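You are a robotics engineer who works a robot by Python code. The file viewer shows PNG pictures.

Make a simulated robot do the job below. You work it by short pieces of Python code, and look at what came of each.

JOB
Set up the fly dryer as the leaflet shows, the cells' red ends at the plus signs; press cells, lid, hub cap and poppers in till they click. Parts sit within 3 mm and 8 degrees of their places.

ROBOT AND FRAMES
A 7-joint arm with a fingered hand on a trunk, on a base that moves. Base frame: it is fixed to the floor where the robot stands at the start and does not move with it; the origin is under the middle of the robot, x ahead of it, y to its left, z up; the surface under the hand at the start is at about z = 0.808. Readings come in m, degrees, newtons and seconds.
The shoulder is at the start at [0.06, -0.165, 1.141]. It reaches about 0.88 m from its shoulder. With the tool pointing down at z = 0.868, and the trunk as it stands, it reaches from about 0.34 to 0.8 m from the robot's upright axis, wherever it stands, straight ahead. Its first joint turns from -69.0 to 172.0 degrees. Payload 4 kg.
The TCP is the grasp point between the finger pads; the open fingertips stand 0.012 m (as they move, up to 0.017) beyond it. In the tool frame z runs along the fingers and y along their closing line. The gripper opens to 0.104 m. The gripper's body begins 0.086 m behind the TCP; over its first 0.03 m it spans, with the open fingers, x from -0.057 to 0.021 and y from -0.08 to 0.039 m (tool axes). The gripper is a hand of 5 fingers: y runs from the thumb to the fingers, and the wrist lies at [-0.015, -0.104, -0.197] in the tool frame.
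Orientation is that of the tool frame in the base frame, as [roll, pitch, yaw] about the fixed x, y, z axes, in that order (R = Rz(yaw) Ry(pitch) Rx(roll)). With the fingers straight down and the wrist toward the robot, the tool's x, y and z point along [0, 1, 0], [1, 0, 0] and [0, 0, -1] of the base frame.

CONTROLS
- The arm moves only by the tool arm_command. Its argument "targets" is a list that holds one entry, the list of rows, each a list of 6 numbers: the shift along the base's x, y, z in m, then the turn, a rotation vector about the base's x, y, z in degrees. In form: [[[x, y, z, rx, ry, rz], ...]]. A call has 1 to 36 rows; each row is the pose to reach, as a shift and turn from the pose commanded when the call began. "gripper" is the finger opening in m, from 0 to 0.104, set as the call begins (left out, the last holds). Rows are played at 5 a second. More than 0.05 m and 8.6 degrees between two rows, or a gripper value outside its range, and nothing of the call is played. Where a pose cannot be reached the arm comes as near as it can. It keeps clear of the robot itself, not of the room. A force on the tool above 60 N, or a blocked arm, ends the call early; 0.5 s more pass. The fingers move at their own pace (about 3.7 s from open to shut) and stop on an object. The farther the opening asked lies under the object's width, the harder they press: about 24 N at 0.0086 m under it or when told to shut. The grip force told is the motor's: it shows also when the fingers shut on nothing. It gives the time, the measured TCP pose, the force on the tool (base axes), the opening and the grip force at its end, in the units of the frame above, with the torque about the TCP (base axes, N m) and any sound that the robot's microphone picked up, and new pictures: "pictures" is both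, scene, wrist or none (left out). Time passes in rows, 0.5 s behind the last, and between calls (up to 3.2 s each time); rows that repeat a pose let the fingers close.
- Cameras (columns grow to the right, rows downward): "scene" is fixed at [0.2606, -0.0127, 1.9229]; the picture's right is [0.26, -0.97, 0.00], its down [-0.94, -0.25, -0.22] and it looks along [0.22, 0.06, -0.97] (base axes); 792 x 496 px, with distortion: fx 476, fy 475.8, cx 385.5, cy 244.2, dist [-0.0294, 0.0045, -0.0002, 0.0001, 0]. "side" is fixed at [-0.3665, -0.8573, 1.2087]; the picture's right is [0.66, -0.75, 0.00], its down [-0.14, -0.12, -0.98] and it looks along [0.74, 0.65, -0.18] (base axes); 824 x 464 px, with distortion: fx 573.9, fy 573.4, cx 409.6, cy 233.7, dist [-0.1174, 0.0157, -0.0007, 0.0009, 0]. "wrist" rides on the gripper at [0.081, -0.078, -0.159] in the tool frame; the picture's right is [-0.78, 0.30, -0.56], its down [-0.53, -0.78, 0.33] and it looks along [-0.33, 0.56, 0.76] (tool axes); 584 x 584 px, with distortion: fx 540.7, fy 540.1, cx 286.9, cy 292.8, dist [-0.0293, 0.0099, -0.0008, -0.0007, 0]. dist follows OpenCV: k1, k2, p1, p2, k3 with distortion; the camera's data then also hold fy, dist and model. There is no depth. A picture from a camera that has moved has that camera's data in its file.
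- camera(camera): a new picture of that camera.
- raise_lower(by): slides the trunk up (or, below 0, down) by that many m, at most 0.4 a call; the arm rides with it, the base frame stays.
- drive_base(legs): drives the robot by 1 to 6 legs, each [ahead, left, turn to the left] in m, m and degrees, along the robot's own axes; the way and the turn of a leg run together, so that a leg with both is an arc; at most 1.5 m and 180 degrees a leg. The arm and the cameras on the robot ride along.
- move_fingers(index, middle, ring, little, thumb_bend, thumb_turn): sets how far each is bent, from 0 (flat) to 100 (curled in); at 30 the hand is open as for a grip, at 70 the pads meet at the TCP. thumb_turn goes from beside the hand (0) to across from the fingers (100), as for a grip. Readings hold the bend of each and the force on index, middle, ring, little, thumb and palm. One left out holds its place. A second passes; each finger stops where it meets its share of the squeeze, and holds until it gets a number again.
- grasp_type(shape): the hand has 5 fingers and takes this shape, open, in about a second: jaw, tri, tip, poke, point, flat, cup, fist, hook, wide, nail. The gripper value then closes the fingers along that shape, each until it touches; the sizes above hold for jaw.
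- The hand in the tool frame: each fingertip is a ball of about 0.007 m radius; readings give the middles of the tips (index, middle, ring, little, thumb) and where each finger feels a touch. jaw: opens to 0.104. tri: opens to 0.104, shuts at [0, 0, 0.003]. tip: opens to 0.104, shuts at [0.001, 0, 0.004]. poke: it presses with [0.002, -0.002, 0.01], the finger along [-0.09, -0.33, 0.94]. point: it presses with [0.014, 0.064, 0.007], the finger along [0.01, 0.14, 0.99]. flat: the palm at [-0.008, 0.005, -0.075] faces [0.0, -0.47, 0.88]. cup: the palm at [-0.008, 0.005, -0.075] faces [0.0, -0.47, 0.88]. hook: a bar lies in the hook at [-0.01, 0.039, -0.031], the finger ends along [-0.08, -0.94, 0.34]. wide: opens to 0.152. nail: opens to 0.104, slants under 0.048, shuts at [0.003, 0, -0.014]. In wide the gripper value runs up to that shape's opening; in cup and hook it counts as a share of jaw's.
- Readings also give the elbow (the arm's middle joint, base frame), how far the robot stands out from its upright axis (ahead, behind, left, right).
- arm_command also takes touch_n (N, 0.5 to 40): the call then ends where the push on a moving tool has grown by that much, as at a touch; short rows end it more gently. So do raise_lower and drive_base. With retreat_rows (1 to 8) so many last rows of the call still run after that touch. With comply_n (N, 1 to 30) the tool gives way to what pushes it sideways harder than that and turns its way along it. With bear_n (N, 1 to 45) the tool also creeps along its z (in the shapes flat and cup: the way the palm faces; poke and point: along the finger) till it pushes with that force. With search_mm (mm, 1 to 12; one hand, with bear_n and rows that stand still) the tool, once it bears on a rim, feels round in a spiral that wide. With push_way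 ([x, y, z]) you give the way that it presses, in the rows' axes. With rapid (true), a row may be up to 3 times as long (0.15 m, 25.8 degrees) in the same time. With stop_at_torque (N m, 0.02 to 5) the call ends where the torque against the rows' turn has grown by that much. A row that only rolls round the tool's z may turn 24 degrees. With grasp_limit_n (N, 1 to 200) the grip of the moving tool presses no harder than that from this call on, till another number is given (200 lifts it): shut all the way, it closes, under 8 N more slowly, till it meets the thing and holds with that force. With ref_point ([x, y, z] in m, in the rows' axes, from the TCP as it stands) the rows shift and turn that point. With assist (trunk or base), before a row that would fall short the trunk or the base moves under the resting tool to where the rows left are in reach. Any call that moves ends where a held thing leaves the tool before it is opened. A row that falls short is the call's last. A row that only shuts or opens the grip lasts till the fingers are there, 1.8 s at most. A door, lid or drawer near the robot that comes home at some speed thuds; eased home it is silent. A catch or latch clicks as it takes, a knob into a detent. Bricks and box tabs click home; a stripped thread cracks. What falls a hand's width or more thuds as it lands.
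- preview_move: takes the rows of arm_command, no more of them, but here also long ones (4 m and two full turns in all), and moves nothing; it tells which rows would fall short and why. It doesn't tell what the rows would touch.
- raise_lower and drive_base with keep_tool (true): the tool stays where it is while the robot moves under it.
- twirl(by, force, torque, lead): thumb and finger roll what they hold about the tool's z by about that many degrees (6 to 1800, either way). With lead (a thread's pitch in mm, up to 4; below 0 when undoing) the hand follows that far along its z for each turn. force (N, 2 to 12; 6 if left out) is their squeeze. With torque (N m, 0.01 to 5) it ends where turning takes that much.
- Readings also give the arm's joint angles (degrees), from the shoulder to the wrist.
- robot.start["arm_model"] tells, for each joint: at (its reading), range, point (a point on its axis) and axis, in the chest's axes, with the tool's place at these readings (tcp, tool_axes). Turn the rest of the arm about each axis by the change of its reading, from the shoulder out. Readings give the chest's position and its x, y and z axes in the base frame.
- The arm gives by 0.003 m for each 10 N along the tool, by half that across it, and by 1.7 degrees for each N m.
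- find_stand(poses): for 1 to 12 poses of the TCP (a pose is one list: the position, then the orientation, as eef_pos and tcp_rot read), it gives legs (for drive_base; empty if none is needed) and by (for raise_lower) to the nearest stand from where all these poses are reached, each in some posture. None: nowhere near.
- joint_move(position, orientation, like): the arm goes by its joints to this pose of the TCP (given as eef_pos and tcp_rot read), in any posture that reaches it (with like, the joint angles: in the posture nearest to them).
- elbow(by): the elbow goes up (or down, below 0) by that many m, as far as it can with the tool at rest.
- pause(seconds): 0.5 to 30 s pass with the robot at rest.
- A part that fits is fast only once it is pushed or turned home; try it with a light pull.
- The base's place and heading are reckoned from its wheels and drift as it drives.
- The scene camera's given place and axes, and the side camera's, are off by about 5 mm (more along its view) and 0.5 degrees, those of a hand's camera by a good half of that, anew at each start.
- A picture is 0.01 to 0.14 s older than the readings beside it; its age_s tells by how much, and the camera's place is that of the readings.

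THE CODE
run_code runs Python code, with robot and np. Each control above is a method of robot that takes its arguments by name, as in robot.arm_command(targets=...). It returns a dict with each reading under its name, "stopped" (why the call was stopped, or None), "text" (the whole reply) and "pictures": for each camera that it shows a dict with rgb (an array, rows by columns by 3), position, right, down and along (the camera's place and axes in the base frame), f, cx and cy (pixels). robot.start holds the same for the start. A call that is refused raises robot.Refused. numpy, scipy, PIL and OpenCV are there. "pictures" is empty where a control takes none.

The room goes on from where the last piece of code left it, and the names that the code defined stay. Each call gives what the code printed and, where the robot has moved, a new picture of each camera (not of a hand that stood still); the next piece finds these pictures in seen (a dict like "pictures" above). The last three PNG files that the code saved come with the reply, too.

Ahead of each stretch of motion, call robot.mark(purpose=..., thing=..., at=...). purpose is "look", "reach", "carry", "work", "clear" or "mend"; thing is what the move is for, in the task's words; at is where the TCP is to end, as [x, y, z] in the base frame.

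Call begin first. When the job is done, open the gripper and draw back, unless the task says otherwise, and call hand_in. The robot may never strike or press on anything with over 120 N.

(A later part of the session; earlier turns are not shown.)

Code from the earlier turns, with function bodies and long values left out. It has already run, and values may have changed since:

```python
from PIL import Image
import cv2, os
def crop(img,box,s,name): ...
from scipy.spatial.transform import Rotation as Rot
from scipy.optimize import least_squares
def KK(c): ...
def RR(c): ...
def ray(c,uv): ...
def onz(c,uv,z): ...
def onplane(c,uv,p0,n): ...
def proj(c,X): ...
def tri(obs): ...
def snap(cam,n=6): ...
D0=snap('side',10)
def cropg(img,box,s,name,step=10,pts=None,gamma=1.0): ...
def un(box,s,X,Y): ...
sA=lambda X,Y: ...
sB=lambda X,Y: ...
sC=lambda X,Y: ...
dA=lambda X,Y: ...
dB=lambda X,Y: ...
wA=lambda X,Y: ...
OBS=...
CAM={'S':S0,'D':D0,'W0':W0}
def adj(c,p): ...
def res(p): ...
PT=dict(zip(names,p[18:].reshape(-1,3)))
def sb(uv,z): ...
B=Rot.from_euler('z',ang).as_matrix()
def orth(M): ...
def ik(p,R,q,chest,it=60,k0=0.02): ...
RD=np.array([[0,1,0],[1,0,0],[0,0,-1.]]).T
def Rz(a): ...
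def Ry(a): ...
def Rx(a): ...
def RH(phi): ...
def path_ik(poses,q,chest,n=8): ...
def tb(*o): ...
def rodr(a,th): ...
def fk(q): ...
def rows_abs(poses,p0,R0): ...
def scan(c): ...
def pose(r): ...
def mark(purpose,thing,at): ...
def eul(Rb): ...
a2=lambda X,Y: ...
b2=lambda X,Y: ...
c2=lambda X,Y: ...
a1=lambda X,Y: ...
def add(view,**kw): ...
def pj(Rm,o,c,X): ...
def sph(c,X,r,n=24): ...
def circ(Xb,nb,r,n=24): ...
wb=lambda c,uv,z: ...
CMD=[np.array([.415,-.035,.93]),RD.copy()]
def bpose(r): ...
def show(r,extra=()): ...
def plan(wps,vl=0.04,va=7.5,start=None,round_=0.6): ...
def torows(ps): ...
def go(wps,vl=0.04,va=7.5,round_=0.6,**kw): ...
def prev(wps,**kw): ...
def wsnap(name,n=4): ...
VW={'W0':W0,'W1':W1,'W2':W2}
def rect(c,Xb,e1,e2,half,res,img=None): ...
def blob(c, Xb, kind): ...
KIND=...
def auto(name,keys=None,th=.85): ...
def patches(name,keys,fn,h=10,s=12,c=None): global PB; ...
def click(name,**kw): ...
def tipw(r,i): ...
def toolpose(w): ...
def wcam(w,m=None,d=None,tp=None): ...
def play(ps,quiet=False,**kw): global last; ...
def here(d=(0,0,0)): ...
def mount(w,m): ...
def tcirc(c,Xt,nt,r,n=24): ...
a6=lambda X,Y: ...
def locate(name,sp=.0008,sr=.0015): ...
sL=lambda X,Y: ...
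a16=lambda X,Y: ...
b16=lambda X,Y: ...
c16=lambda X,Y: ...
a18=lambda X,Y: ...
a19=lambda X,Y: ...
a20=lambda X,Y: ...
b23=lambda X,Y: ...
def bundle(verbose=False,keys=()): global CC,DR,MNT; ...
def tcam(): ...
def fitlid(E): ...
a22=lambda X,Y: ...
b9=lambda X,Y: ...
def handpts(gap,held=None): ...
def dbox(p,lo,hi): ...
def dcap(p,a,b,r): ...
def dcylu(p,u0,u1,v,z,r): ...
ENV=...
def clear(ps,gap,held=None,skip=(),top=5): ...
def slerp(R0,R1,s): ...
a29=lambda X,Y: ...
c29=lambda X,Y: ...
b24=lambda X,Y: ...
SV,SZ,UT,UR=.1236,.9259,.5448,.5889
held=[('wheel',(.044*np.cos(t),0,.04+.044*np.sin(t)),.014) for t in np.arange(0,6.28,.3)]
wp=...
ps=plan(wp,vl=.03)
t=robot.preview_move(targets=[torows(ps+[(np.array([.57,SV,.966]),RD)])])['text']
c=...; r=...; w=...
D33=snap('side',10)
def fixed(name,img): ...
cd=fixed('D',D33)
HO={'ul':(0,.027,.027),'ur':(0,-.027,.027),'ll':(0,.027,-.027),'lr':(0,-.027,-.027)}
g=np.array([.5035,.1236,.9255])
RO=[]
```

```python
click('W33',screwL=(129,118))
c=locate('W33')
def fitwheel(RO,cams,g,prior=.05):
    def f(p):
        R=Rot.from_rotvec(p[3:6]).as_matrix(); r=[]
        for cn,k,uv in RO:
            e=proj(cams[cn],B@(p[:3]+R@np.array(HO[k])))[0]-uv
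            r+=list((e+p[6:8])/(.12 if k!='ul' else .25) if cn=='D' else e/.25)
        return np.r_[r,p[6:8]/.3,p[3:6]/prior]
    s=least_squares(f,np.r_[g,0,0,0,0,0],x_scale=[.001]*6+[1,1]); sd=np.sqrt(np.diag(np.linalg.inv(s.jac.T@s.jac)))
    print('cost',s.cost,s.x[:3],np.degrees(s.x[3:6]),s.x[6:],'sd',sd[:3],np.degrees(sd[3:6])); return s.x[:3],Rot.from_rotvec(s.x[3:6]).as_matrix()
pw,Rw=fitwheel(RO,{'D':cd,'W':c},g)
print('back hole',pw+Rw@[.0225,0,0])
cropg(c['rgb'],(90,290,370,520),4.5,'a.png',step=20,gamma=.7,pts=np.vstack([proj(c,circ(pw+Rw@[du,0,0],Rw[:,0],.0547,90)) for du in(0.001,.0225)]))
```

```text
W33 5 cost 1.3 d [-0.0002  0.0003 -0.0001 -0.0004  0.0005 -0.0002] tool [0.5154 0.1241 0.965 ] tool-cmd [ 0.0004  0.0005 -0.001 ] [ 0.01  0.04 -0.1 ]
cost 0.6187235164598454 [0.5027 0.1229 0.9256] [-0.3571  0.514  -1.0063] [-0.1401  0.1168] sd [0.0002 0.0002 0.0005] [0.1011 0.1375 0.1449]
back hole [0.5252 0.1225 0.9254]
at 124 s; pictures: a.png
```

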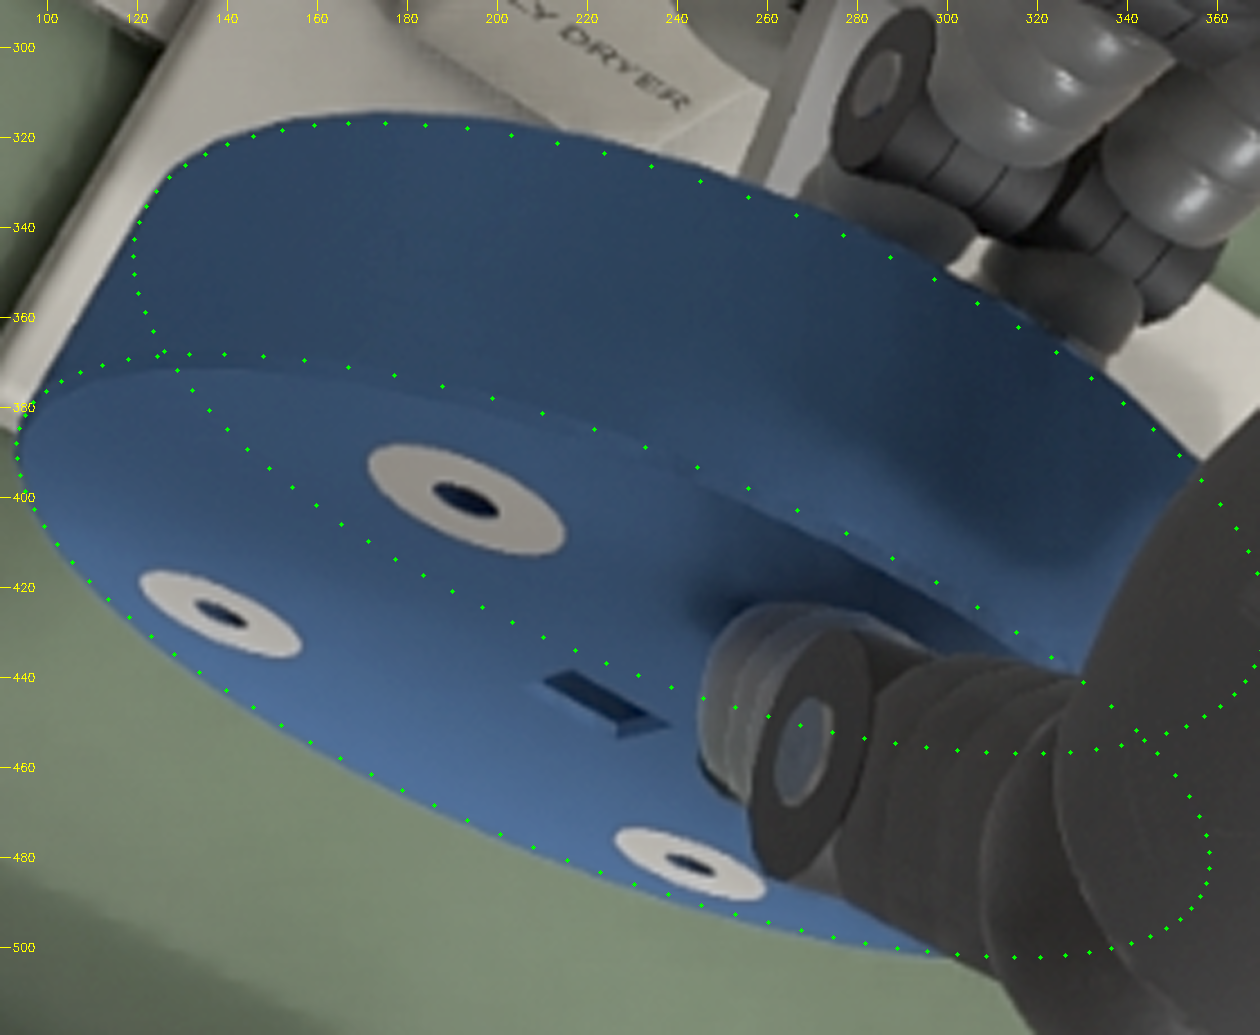

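```python
R3=Rw.T@CMD[1]; off=Rw.T@(CMD[0]-pw)
T=lambda u:(np.array([u,SV,SZ])+off)
r=go([(T(.516),R3,.005),(T(.528),R3,.002),(T(.551),R3,.004),(T(.560),R3,.0015)],round_=.3,touch_n=3)
print('ring plane cmd u',(CMD[0]-off)[0])
w=wsnap('W34'); c=wcam(w)
cropg(c['rgb'],(90,290,370,520),4.5,'a.png',step=20,gamma=.7)
```

```text
t 127.0 p [0.5537 0.1237 0.9661] dp [-0.0182 -0.0006 -0.0003] dR [ 0.   0.1 -0.3] F [ 0.9  0.8 -1.6] T [ 0.01 -0.02  0.02] gap 0.0176 gf 20.2 stopped stopped in row 14: the force on the tool changed by as much as was asked; the commanded pose now lies on the row's line, as far along as the tool got
  q [53.1, 36.0, -70.8, 108.4, 24.7, -85.1, 75.7] elbow [ 0.3505 -0.2004  1.1452] tips [0.008, 0.0164, 0.0041] [-0.0097, 0.0162, 0.0049] [-0.0015, -0.0172, 0.0031] ff [9.3, 9.9, 0.0, 0.0, 18.6, 0.0] bend [63.0, 63.0, 100.0, 100.0, 62.0, 100.0]
  > touch: [[0.0074, 0.0117, 0.0035], [-0.0104, 0.0118, 0.0038], -, -, [-0.0009, -0.0116, 0.0028]]
  > joints allow a turn about the tool's z of: [100.0, -230.0]
  > stopped in row 14: the force on the tool changed by as much as was asked; the commanded pose now lies on the row's line, as far along as the tool got
  (cmd on line) [0.5537 0.1243 0.9664]
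ring plane cmd u 0.5417744163961417
at 127 s; pictures: scene, wrist, side, a.png
```

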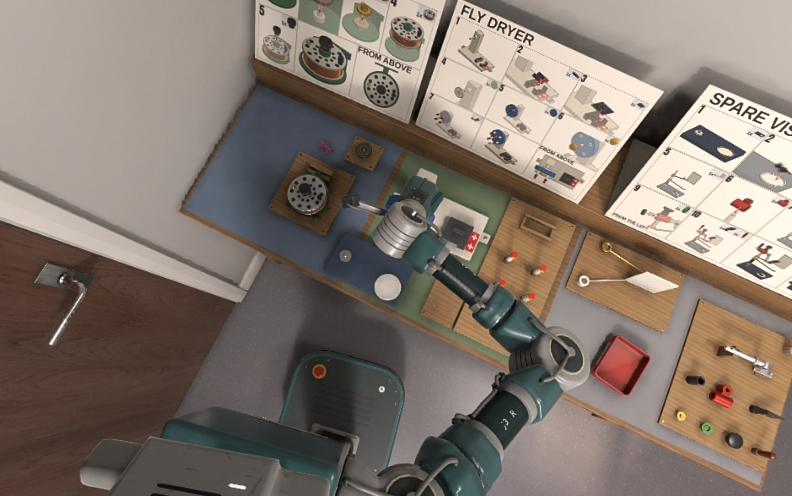

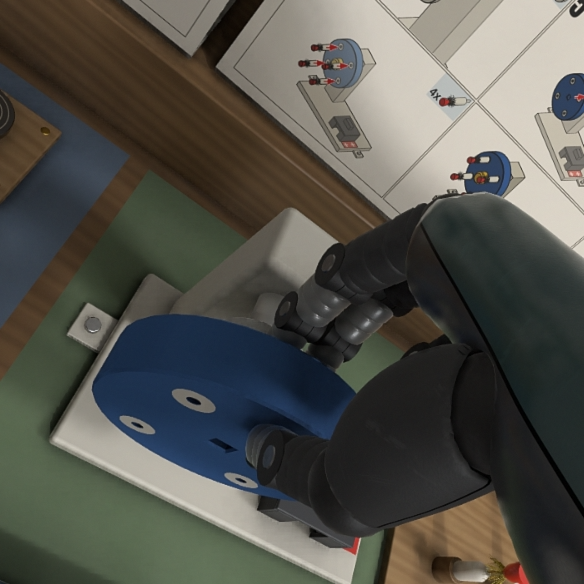

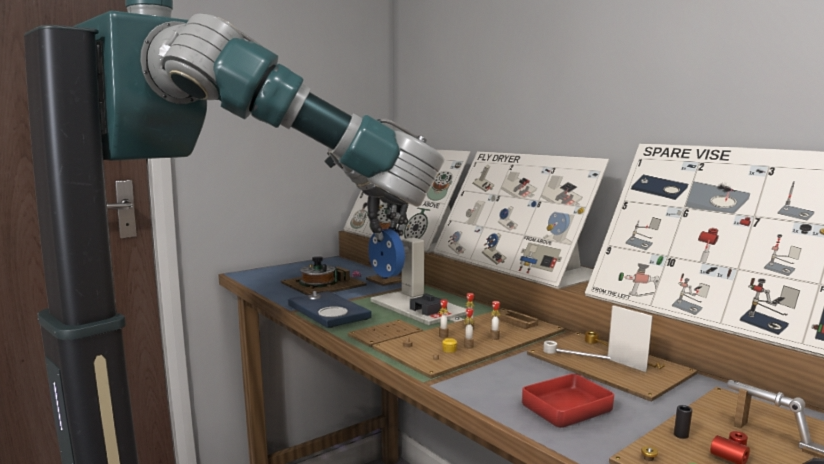

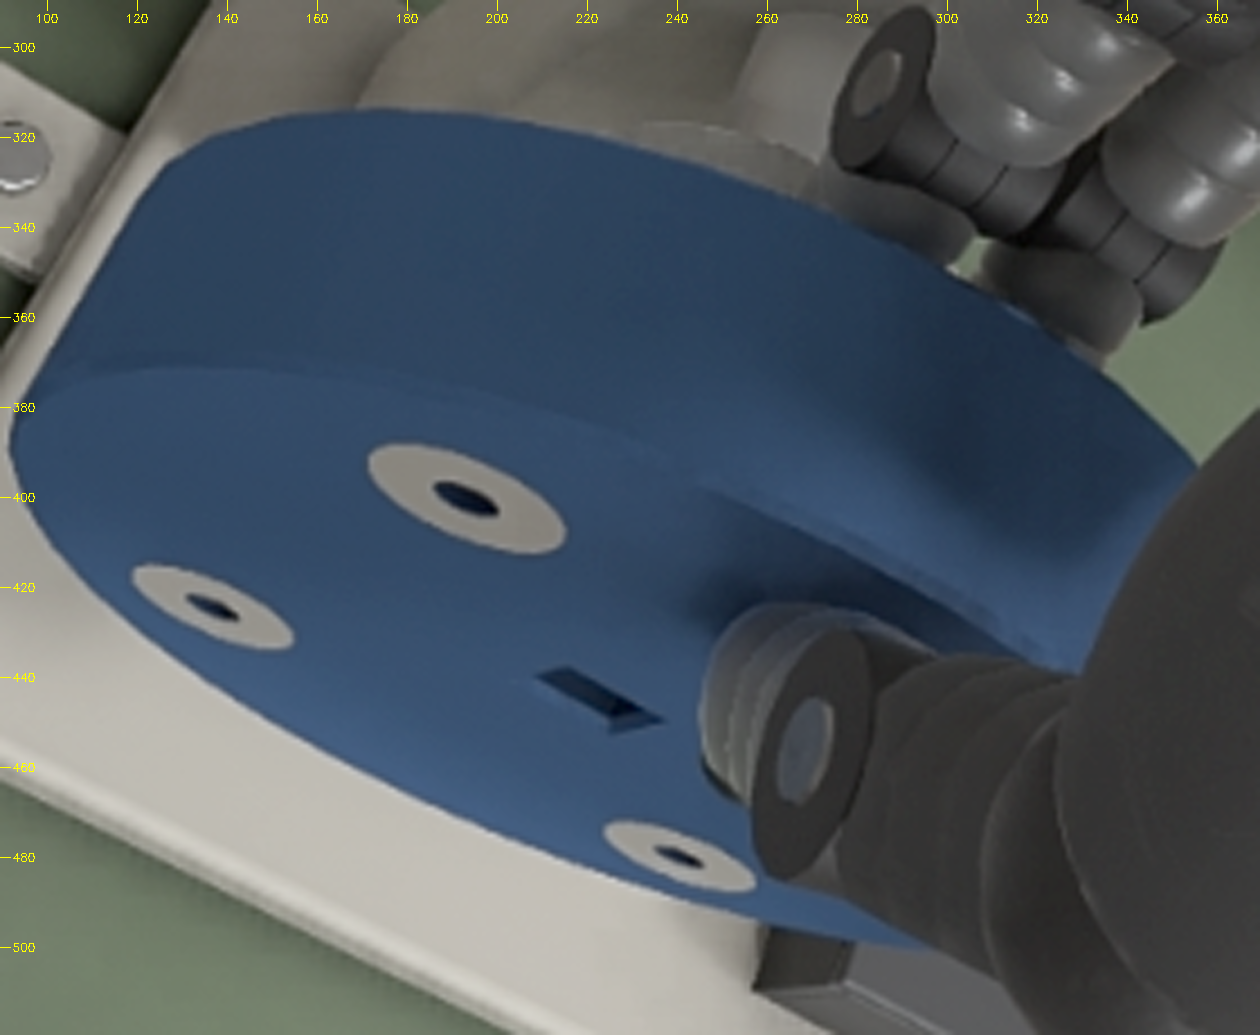

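```python
off=off+[0,.0005,-.0002]
r=go([(T(.552),R3,.003),(T(.5595),R3,.0012)],round_=.3,touch_n=4.5)
print('ring plane cmd u',(CMD[0]-off)[0])
w=wsnap('W35'); c=wcam(w); auto('W35',keys=['r_fr'])
patches('W35',['screwL','kb_nl','kb_nl2','kb_nr','shaft'],'b.png')
cropg(c['rgb'],(90,290,370,520),4.5,'a.png',step=20,gamma=.7)
D35=snap('side',10); cd=fixed('D',D35); g=np.array([.5566,SV,SZ]); RO=[]
for k,o in HO.items():
    RO.append(('D',k,blob(cd,g+o,'ring')[0]))
    if k!='ur': RO.append(('W',k,blob(c,g+o,'ring')[0]))
pw,Rw=fitwheel(RO,{'D':cd,'W':c},g)
```

```text
t 129.4 p [0.5694 0.1259 0.9652] dp [-0.0021  0.0011 -0.001 ] dR [ 0.1  0.  -0.2] F [-1.8 -0.5 -4. ] T [0.01 0.07 0.01] gap 0.0172 gf 20.2 stopped None
  q [53.7, 35.2, -70.1, 105.3, 25.3, -83.3, 73.9] elbow [ 0.3536 -0.1911  1.1479] tips [0.008, 0.0164, 0.0041] [-0.0092, 0.0163, 0.0039] [-0.0009, -0.0183, 0.0034] ff [7.7, 9.2, 0.0, 0.1, 18.0, 0.0] bend [64.0, 63.0, 100.0, 100.0, 63.0, 100.0]
  > touch: [[0.0082, 0.0112, 0.003], [-0.009, 0.0109, 0.0041], -, -, [-0.0012, -0.0126, 0.003]]
  > joints allow a turn about the tool's z of: [110.0, -220.0]
ring plane cmd u 0.5595
W35 r_fr [ 32.8 148. ] 0.92 (-3, 5) old 0
cost 2.7276003629160197 [0.5556 0.1237 0.9268] [-0.0638 -0.0018  1.0468] [0.1832 0.4094] sd [0.0002 0.0002 0.0005] [0.101  0.1377 0.1461]
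at 129 s; pictures: scene, wrist, side, b.png, a.png
```

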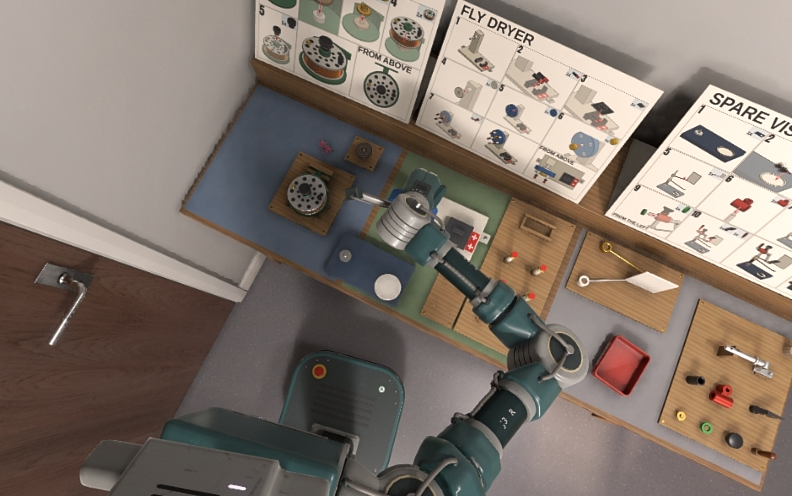

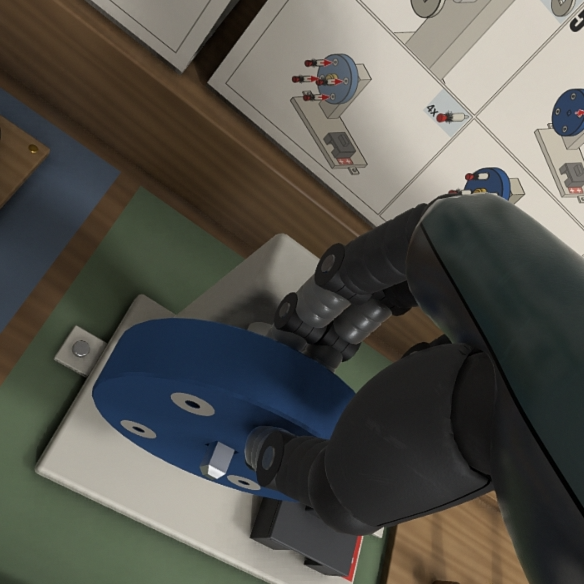

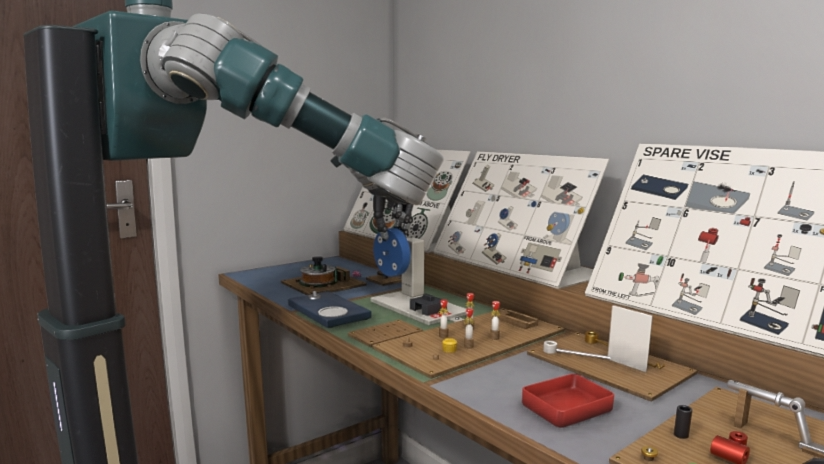

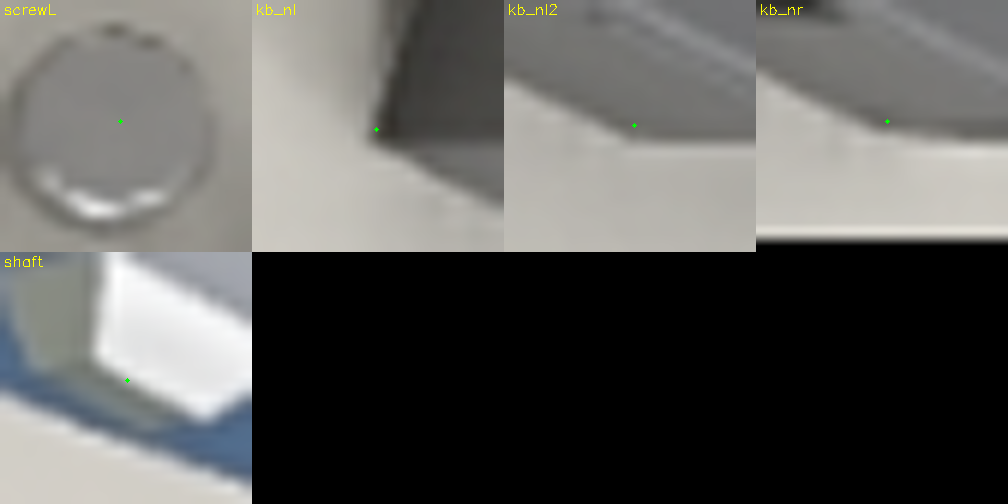

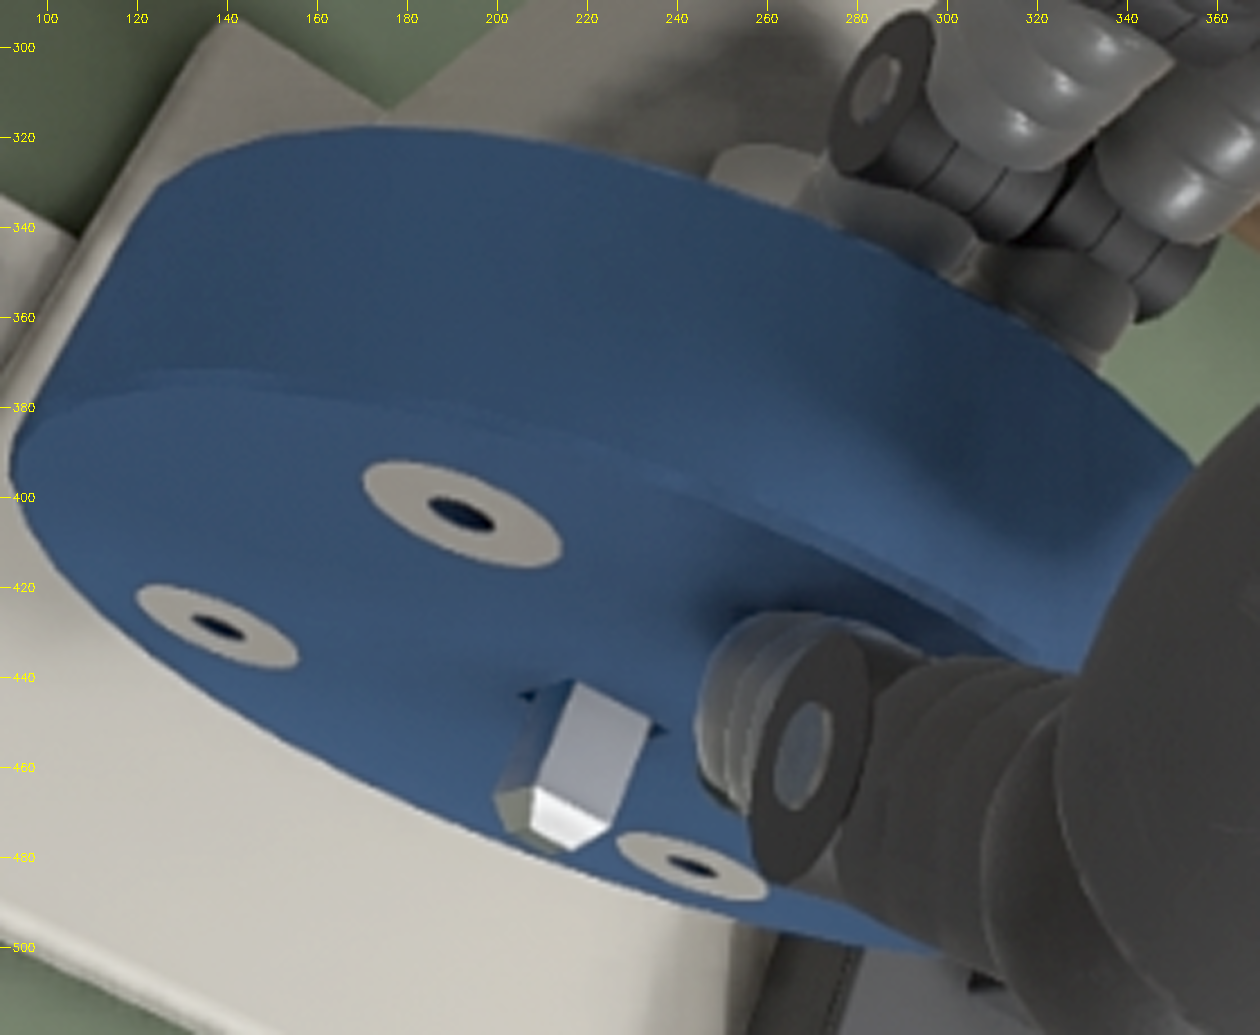

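```python
cp=B.T@PT['cap']; print(cp)
prof=[(0,.0105),(-.002,.013),(-.006,.013),(-.006,.012),(-.0195,.012)]
c=CC['W0']; cropg(c['rgb'],(0,395,50,450),18,'a.png',pts=np.vstack([proj(c,circ(cp+[0,0,dz],(0,0,1),r_,20)) for dz,r_ in prof]),gamma=.9)
cropg(D35['rgb'],(435,330,465,360),30,'b.png',pts=np.vstack([proj(cd,circ(cp+[0,0,dz],(0,0,1),r_,20)) for dz,r_ in prof]),gamma=.9)
im=np.hstack([cv2.resize(VW['W32']['rgb'][80:210,185:315],None,fx=6,fy=6,interpolation=cv2.INTER_CUBIC),cv2.resize(VW['W31']['rgb'][15:80,370:435],None,fx=12,fy=12,interpolation=cv2.INTER_CUBIC)]); Image.fromarray(im).save('c.png')
ENV['wheel']=lambda p:dcylu(p,.5565,.581,SV,SZ,.055)
def handpts(gap,held=None):
    g=gap/2+.007
    H=[('tip',(x,g,.003),.007) for x in(.009,-.009)]+[('thumbtip',(0,-g,.003),.008)]+[('dip',(x,g+.008,-.015),.009) for x in(.009,-.009)]+[('pip',(x,.6*g+.024,-.04),.010) for x in(.011,-.009)]
    H+=[('mcp',(x,.027,-.085),.012) for x in(.012,-.008,-.028,-.046)]+[('ringpip',(-.028,.026,-.04),.010),('litpip',(-.047,.021,-.048),.010),('ringdip',(-.026,0,-.037),.009),('litdip',(-.042,-.003,-.044),.009),('ringtip',(-.0245,-.007,-.056),.007),('littip',(-.037,-.008,-.062),.007)]
    H+=[('thumbip',(0,-g-.006,-.018),.011),('thumbpp',(0,-.018-.75*g,-.037),.011),('thumbmcp',(0,-.03-.5*g,-.055),.014),('thenar',(0,-.045,-.08),.018),('thenar',(0,-.05,-.1),.025),('palm',(-.017,0,-.112),.04),('hand',(-.015,-.05,-.14),.038),('wrist',(-.015,-.104,-.197),.055),('cam',(.085,-.085,-.172),.032)]
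    return H+(held or [])
d4=(B.T@PT['p4']-cp)[:2]; d4/=np.linalg.norm(d4)
def lean(a): return Rot.from_rotvec(np.radians(a)*np.array([d4[1],-d4[0],0])).as_matrix()
for ps_ in(110,120,125):
    for a in(0,6,10): print(ps_,a,end=' '); clear([(np.array([cp[0],cp[1],z]),lean(a)@Rz(ps_)@RD) for z in np.arange(.822,.91,.005)],.036,skip=('cap','bench'),top=2)
```

```text
[ 0.4697 -0.1852  0.828 ]
110 0 clearance [('p4', (0.0022, 'littip', 0)), ('p3', (0.0053, 'litpip', 1))]
110 6 clearance [('p3', (0.0047, 'litpip', 1)), ('p4', (0.0063, 'littip', 0))]
110 10 clearance [('p3', (0.005, 'litpip', 1)), ('p4', (0.0083, 'litdip', 0))]
120 0 clearance [('p3', (0.0011, 'litpip', 0)), ('p4', (0.0067, 'ringtip', 0))]
120 6 clearance [('p3', (0.0026, 'litpip', 1)), ('p4', (0.0098, 'thumbip', 0))]
120 10 clearance [('p3', (0.0042, 'litpip', 1)), ('p4', (0.0108, 'thumbip', 0))]
125 0 clearance [('p3', (0.001, 'litpip', 1)), ('p4', (0.0055, 'thumbmcp', 0))]
125 6 clearance [('p3', (0.0035, 'litpip', 1)), ('p4', (0.0071, 'thumbip', 0))]
125 10 clearance [('p3', (0.0056, 'litpip', 0)), ('p4', (0.0082, 'thumbip', 7))]
at 129 s; pictures: a.png, b.png, c.png
```

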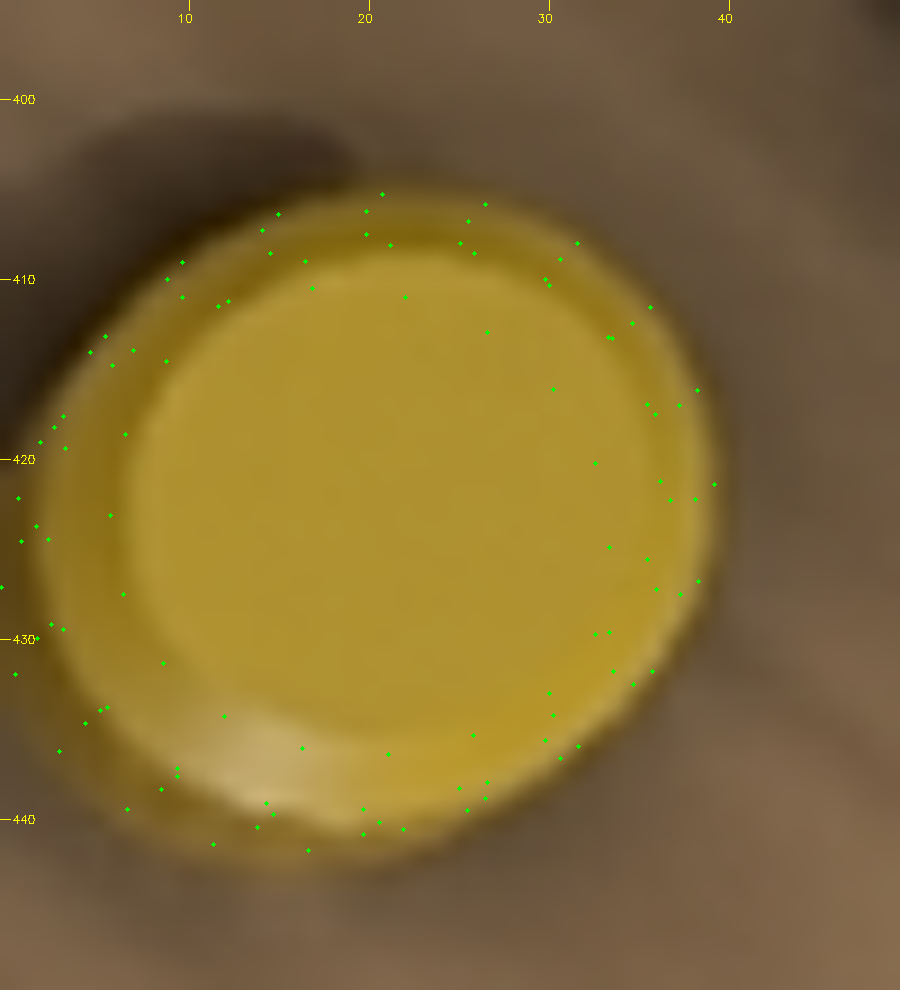

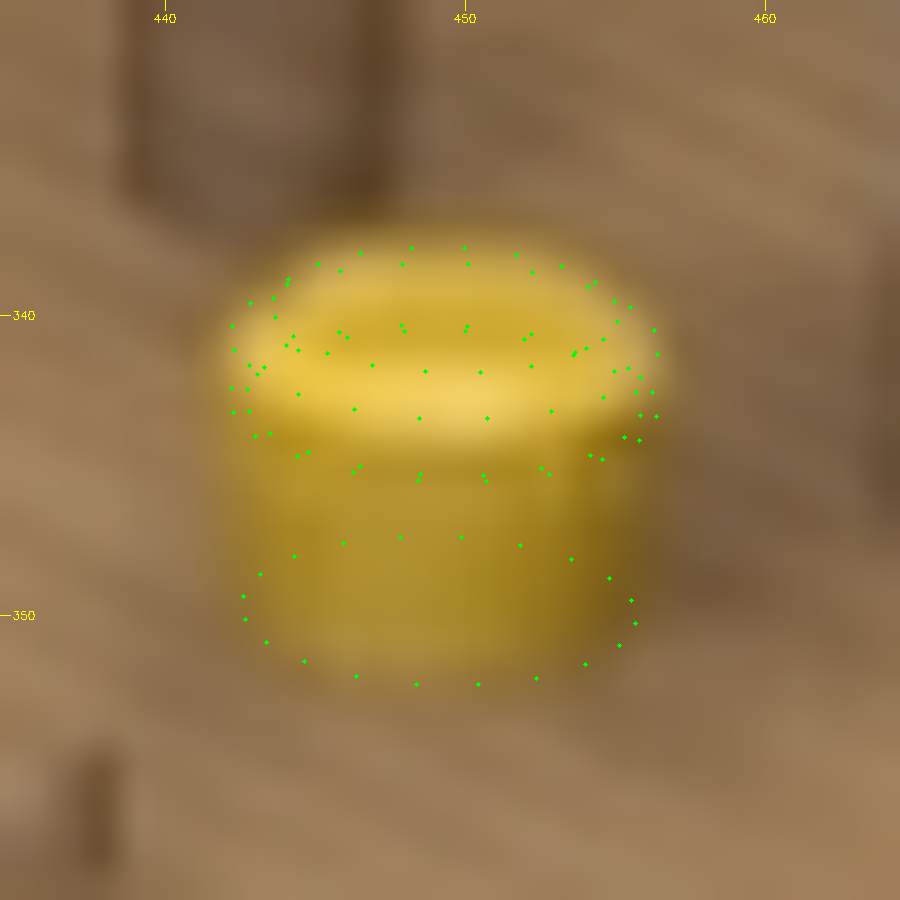

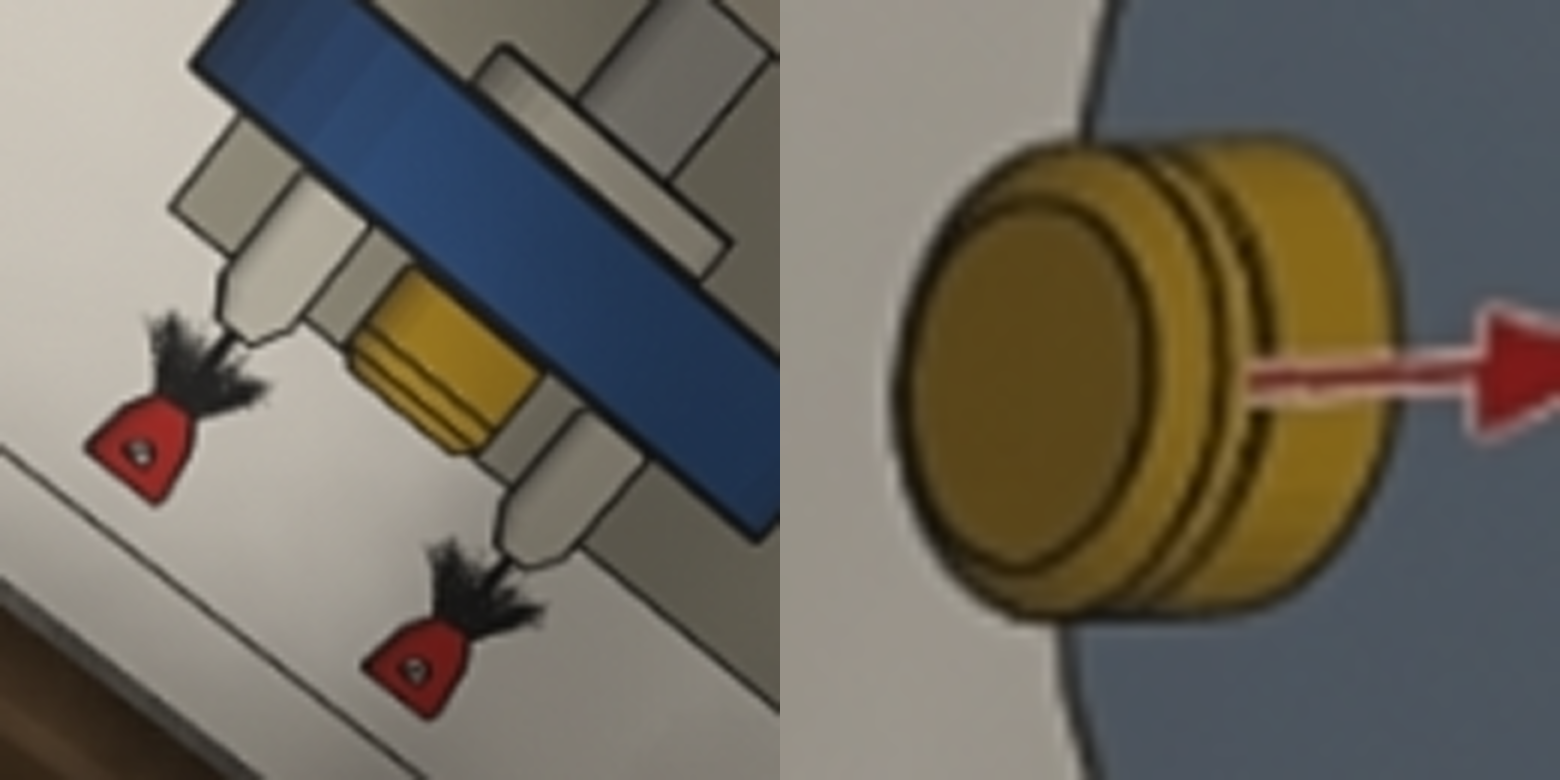

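```python
HP=handpts(.035); HX=np.array([h[1] for h in HP]); HR=np.array([h[2] for h in HP])
def popclear(p,R,keys=('p1','p2','p3','p4')):
    Q=p+HX@R.T; m=[]
    for k in keys:
        x=B.T@PT[k]; d=np.hypot(np.hypot(Q[:,0]-x[0],Q[:,1]-x[1]),np.maximum(0,Q[:,2]-.878))-HR-.008; m.append((d.min(),k,HP[d.argmin()][0]))
    return min(m)
for ps_ in range(-180,180,15):
    o=[]
    for mx,my in((0,0),(5,10),(8,16)):
        o.append(max((round(popclear(np.array([cp[0],cp[1],.8215]),Rz(ps_)@RD@Ry(b)@Rx(a))[0]*1000),a,b) for a in(-mx,0,mx) for b in(-my,0,my)))
    print(ps_,o)
```

```text
-180 [(-10, 0, 0), (-2, 5, 10), (1, 8, 16)]
-165 [(0, 0, 0), (5, 5, 10), (6, 8, 16)]
-150 [(9, 0, 0), (12, 5, 10), (11, 8, 16)]
-135 [(9, 0, 0), (13, 5, 0), (16, 8, 0)]
-120 [(7, 0, 0), (14, 5, 10), (20, 8, 16)]
-105 [(11, 0, 0), (22, 5, 10), (23, 0, 16)]
-90 [(17, 0, 0), (17, 5, 0), (18, -8, 16)]
-75 [(10, 0, 0), (10, 5, 0), (11, -8, 16)]
-60 [(2, 0, 0), (4, -5, 10), (4, -8, 16)]
-45 [(-9, 0, 0), (-3, -5, 10), (-1, -8, 16)]
-30 [(-17, 0, 0), (-10, -5, -10), (-7, -8, 16)]
-15 [(-10, 0, 0), (-8, -5, 0), (-7, -8, 0)]
0 [(-16, 0, 0), (-9, -5, -10), (-6, -8, -16)]
15 [(-7, 0, 0), (-7, 0, 0), (-3, -8, -16)]
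30 [(-16, 0, 0), (-9, -5, -10), (-3, -8, -16)]
45 [(-9, 0, 0), (-6, 5, 0), (-4, 8, 0)]
60 [(-4, 0, 0), (-4, 0, 0), (-4, 0, 0)]
75 [(-13, 0, 0), (-9, 5, 10), (-3, -8, -16)]
90 [(-9, 0, 0), (-5, 5, 10), (0, 8, -16)]
105 [(-1, 0, 0), (4, 5, 0), (7, 8, -16)]
120 [(1, 0, 0), (8, 5, -10), (12, 8, -16)]
135 [(-1, 0, 0), (4, 5, -10), (6, 8, -16)]
150 [(-12, 0, 0), (-3, 5, -10), (0, 8, -16)]
165 [(-19, 0, 0), (-11, 5, 10), (-6, 8, 16)]
at 129 s; pictures: none, as the robot has not moved
```

```python
def pv(ps): print(robot.preview_move(targets=[torows([(np.array(p,float),R) for p,R in ps])])['text'].split('\n')[0])
C=lambda z:(cp[0],cp[1],z)
up=((.56,.124,1.02),RD)
A=[up,((.5,-.05,1.0),Rz(-45)@RD),(C(.92),Rz(-90)@RD),(C(.822),Rz(-90)@RD),(C(.92),Rz(-90)@RD)]
pv(A+[((.49,SV,SZ),RH(0)),((.55,SV,SZ),RH(0))])
pv(A+[((.45,-.08,.94),RD),((.49,SV,SZ),RH(150)),((.55,SV,SZ),RH(150))])
Rb=Rz(120)@RD@Ry(-16)@Rx(8)
pv([up,((.5,-.05,1.0),Rz(60)@RD),(C(.92),Rb),(C(.822),Rb),(C(.92),Rb),((.49,SV,SZ),RH(150)@Ry(-16)@Rx(8)),((.55,SV,SZ),RH(150)@Ry(-16)@Rx(8))])
Rb=Rz(215)@RD
pv([up,((.5,-.05,1.0),Rz(100)@RD),(C(.92),Rb),(C(.822),Rb),(C(.92),Rb),((.49,SV,SZ),RH(145)),((.55,SV,SZ),RH(145))])
```

```text
would fall short: row 6, 7 (row 6: joint 7 at its end (1 is at the shoulder); short by 0.037 m and 11.0 degrees; another posture of the arm reaches the last pose; with assist the robot looks for a place from which the rows are in reach)
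every row is in reach
every row is in reach
every row is in reach
at 129 s; pictures: scene, wrist, side
```

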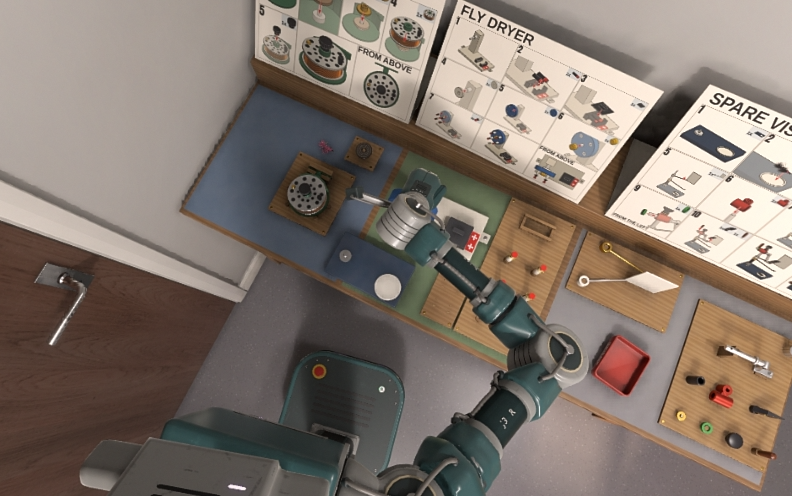

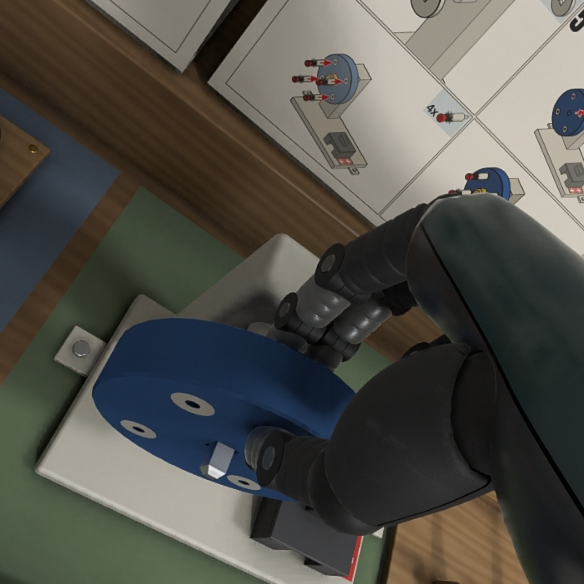

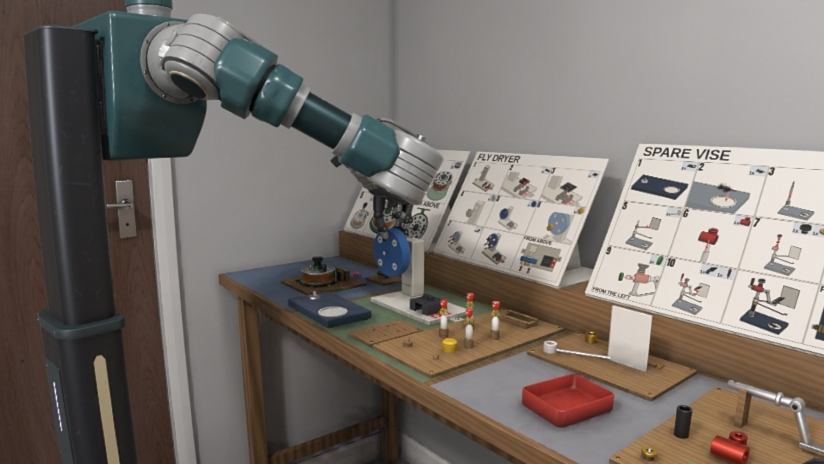

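```python
RC=Rz(-90)@RD
wp=[((.569,.1248,1.005),CMD[1],.012),((.53,.02,1.02),Rz(-30)@RD),((cp[0],cp[1]+.01,.96),Rz(-85)@RD),(C(.905),RC,.02)]
ps=plan(wp,va=8); clear(ps,.036)
t=robot.preview_move(targets=[torows(ps+[(np.array(C(.822)),RC)])])['text']; print(t.split('\n')[0])
if t.startswith('every'):
    mark('clear','wheel',(.569,.1248,1.005))
    r=play([here((-.0015,0,-.0005))]*2,gripper=.036)
    mark('reach','hub cap',C(.822))
    r=go(wp,va=8)
    w=wsnap('W36'); auto('W36'); c=locate('W36')
    u,v=proj(c,B@cp)[0].astype(int)
    prof=[(0,.010),(-.003,.013),(-.019,.0125)]
    cropg(c['rgb'],(u-45,v-45,u+45,v+45),10,'a.png',pts=np.vstack([proj(c,circ(cp+[0,0,dz],(0,0,1),r_,30)) for dz,r_ in prof]),gamma=.9)
```

```text
clearance [('wheel', (0.0021, 'thumbtip', 0)), ('spacer', (0.0121, 'tip', 0)), ('tower', (0.0153, 'tip', 0)), ('p4', (0.0252, 'tip', 19)), ('shaft', (0.0255, 'thumbtip', 0))]
every row is in reach
t 130.3 p [0.5698 0.1265 0.9646] dp [-0.0002  0.0017 -0.0011] dR [ 0.4 -0.2 -0. ] F [-0.3 -0.1 -0.6] T [-0.01  0.02  0.02] gap 0.0238 gf 0.1 stopped None
  q [53.7, 35.1, -70.1, 105.4, 25.1, -83.3, 74.1] elbow [ 0.3536 -0.1911  1.1479] tips [0.0082, 0.0205, 0.0039] [-0.0086, 0.02, 0.0041] [-0.001, -0.0204, 0.0033] ff [0.1, 0.0, 0.1, 0.0, 0.0, 0.1] bend [60.0, 60.0, 100.0, 100.0, 61.0, 100.0]
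  > joints allow a turn about the tool's z of: [110.0, -220.0]
t 134.8 p [ 0.4681 -0.1837  0.9043] dp [-0.0015  0.0015 -0.0007] dR [-0.3 -0.1  0.1] F [0.1 0.1 0.1] T [0.01 0.01 0.01] gap 0.0363 gf 0.0 stopped None
  q [35.7, 60.3, -60.1, 108.6, 38.3, -110.3, 142.4] elbow [ 0.2545 -0.3208  1.1704] tips [0.0087, 0.0247, 0.0042] [-0.0095, 0.0252, 0.0049] [0.0003, -0.0262, 0.0034] ff [0.0, 0.1, 0.1, 0.0, 0.0, 0.1] bend [56.0, 56.0, 95.0, 96.0, 57.0, 100.0]
  > joints allow a turn about the tool's z of: [30.0, -110.0]
W36 b_nr [336.5 420.5] 0.81 (-4, -4) old 0
W36 v_nl [ 62.2 160.7] 0.9 (-7, 1) old 0
W36 1 cost 0.2 d [-0.     -0.0004  0.0003 -0.0003 -0.0001 -0.0001] tool [ 0.4695 -0.185   0.9048] tool-cmd [-0.0001  0.0002 -0.0002] [-0.26 -0.11  0.06]
at 135 s; pictures: scene, wrist, side, a.png
```

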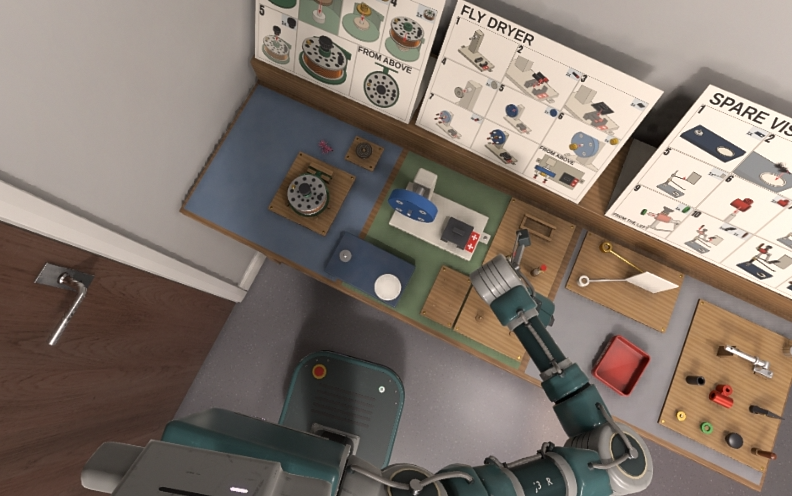

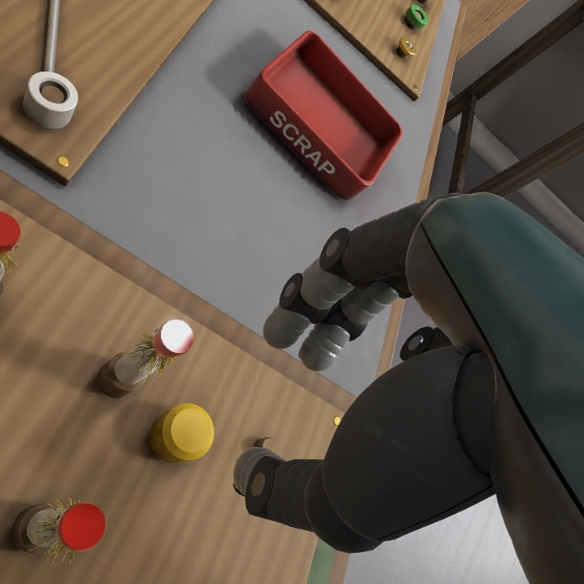

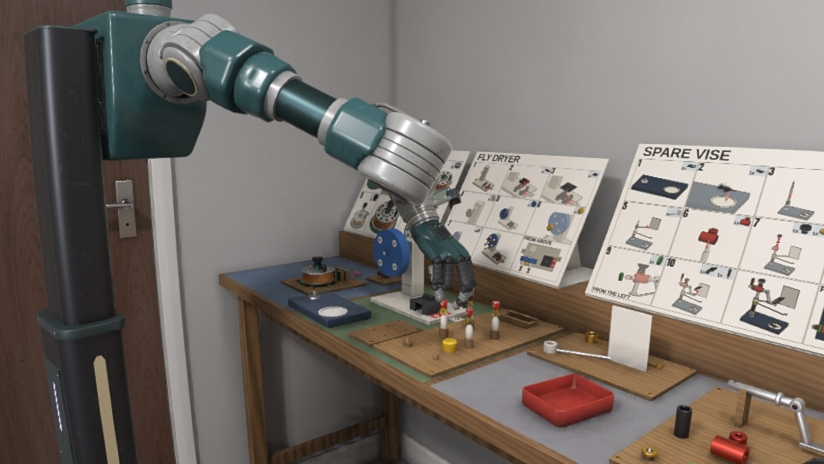

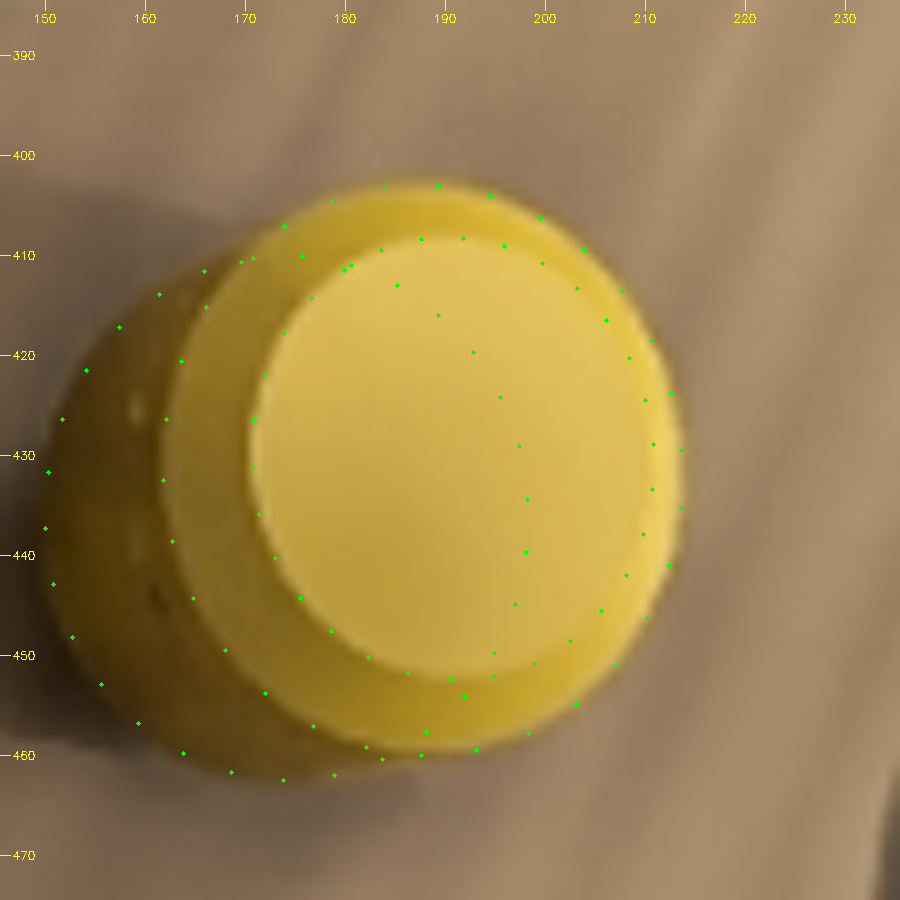

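```python
t=(cp[0],cp[1]+.0008)
r=go([((*t,.835),RC,.005),((*t,.8228),RC,.003)],round_=0.3,touch_n=3.5)
if not r['stopped']:
    r=play([here()]*4,gripper=0.0,grasp_limit_n=20)
w=wsnap('W37'); auto('W37'); c=wcam(w)
u,v=proj(c,B@cp)[0].astype(int)
cropg(c['rgb'],(u-75,v-75,u+65,v+75),7,'a.png',pts=np.vstack([proj(c,circ(cp+[0,0,dz],(0,0,1),r_,30)) for dz,r_ in prof]),gamma=.8)
```

```text
t 139.3 p [ 0.4688 -0.1831  0.8233] dp [-0.0008  0.0013  0.0005] dR [-0.3 -0.1  0.1] F [-0.3  0.8  0. ] T [-0.01 -0.01 -0.01] gap 0.0363 gf 0.2 stopped None
  q [31.9, 54.8, -64.6, 97.9, 32.6, -100.9, 143.8] elbow [ 0.2535 -0.3041  1.1364] tips [0.0087, 0.0247, 0.0042] [-0.0095, 0.0252, 0.0049] [0.0003, -0.0262, 0.0034] ff [0.1, 0.1, 0.0, 0.0, 0.0, 0.0] bend [56.0, 56.0, 95.0, 96.0, 57.0, 100.0]
  > joints allow a turn about the tool's z of: [50.0, -120.0]
t 141.3 p [ 0.4684 -0.1834  0.8236] dp [-0.0013  0.001   0.0008] dR [-0.3 -0.1  0.1] F [-0.1  0.2  0.7] T [ 0.02  0.   -0.01] gap 0.0179 gf 14.8 stopped None
  q [31.8, 54.9, -64.6, 98.0, 32.6, -100.9, 143.9] elbow [ 0.2535 -0.3041  1.1364] tips [0.0099, 0.0179, 0.0039] [-0.0088, 0.0159, 0.0032] [-0.0004, -0.0143, 0.0032] ff [7.2, 5.4, 0.1, 0.0, 12.0, 0.0] bend [61.0, 64.0, 100.0, 100.0, 64.0, 100.0]
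  > mean force: [-0.06, 0.04, 0.05]
  > touch: [[0.0083, 0.0138, 0.0038], [-0.0061, 0.0134, 0.0026], -, -, [0.0004, -0.01, 0.0025]]
  > joints allow a turn about the tool's z of: [50.0, -120.0]
W37 b_nr [446.6 382.9] 0.23 (50, 21) old 0
W37 v_nl [109.9  50.9] 0.95 (-4, 0) old 0
at 141 s; pictures: scene, wrist, side, a.png
```

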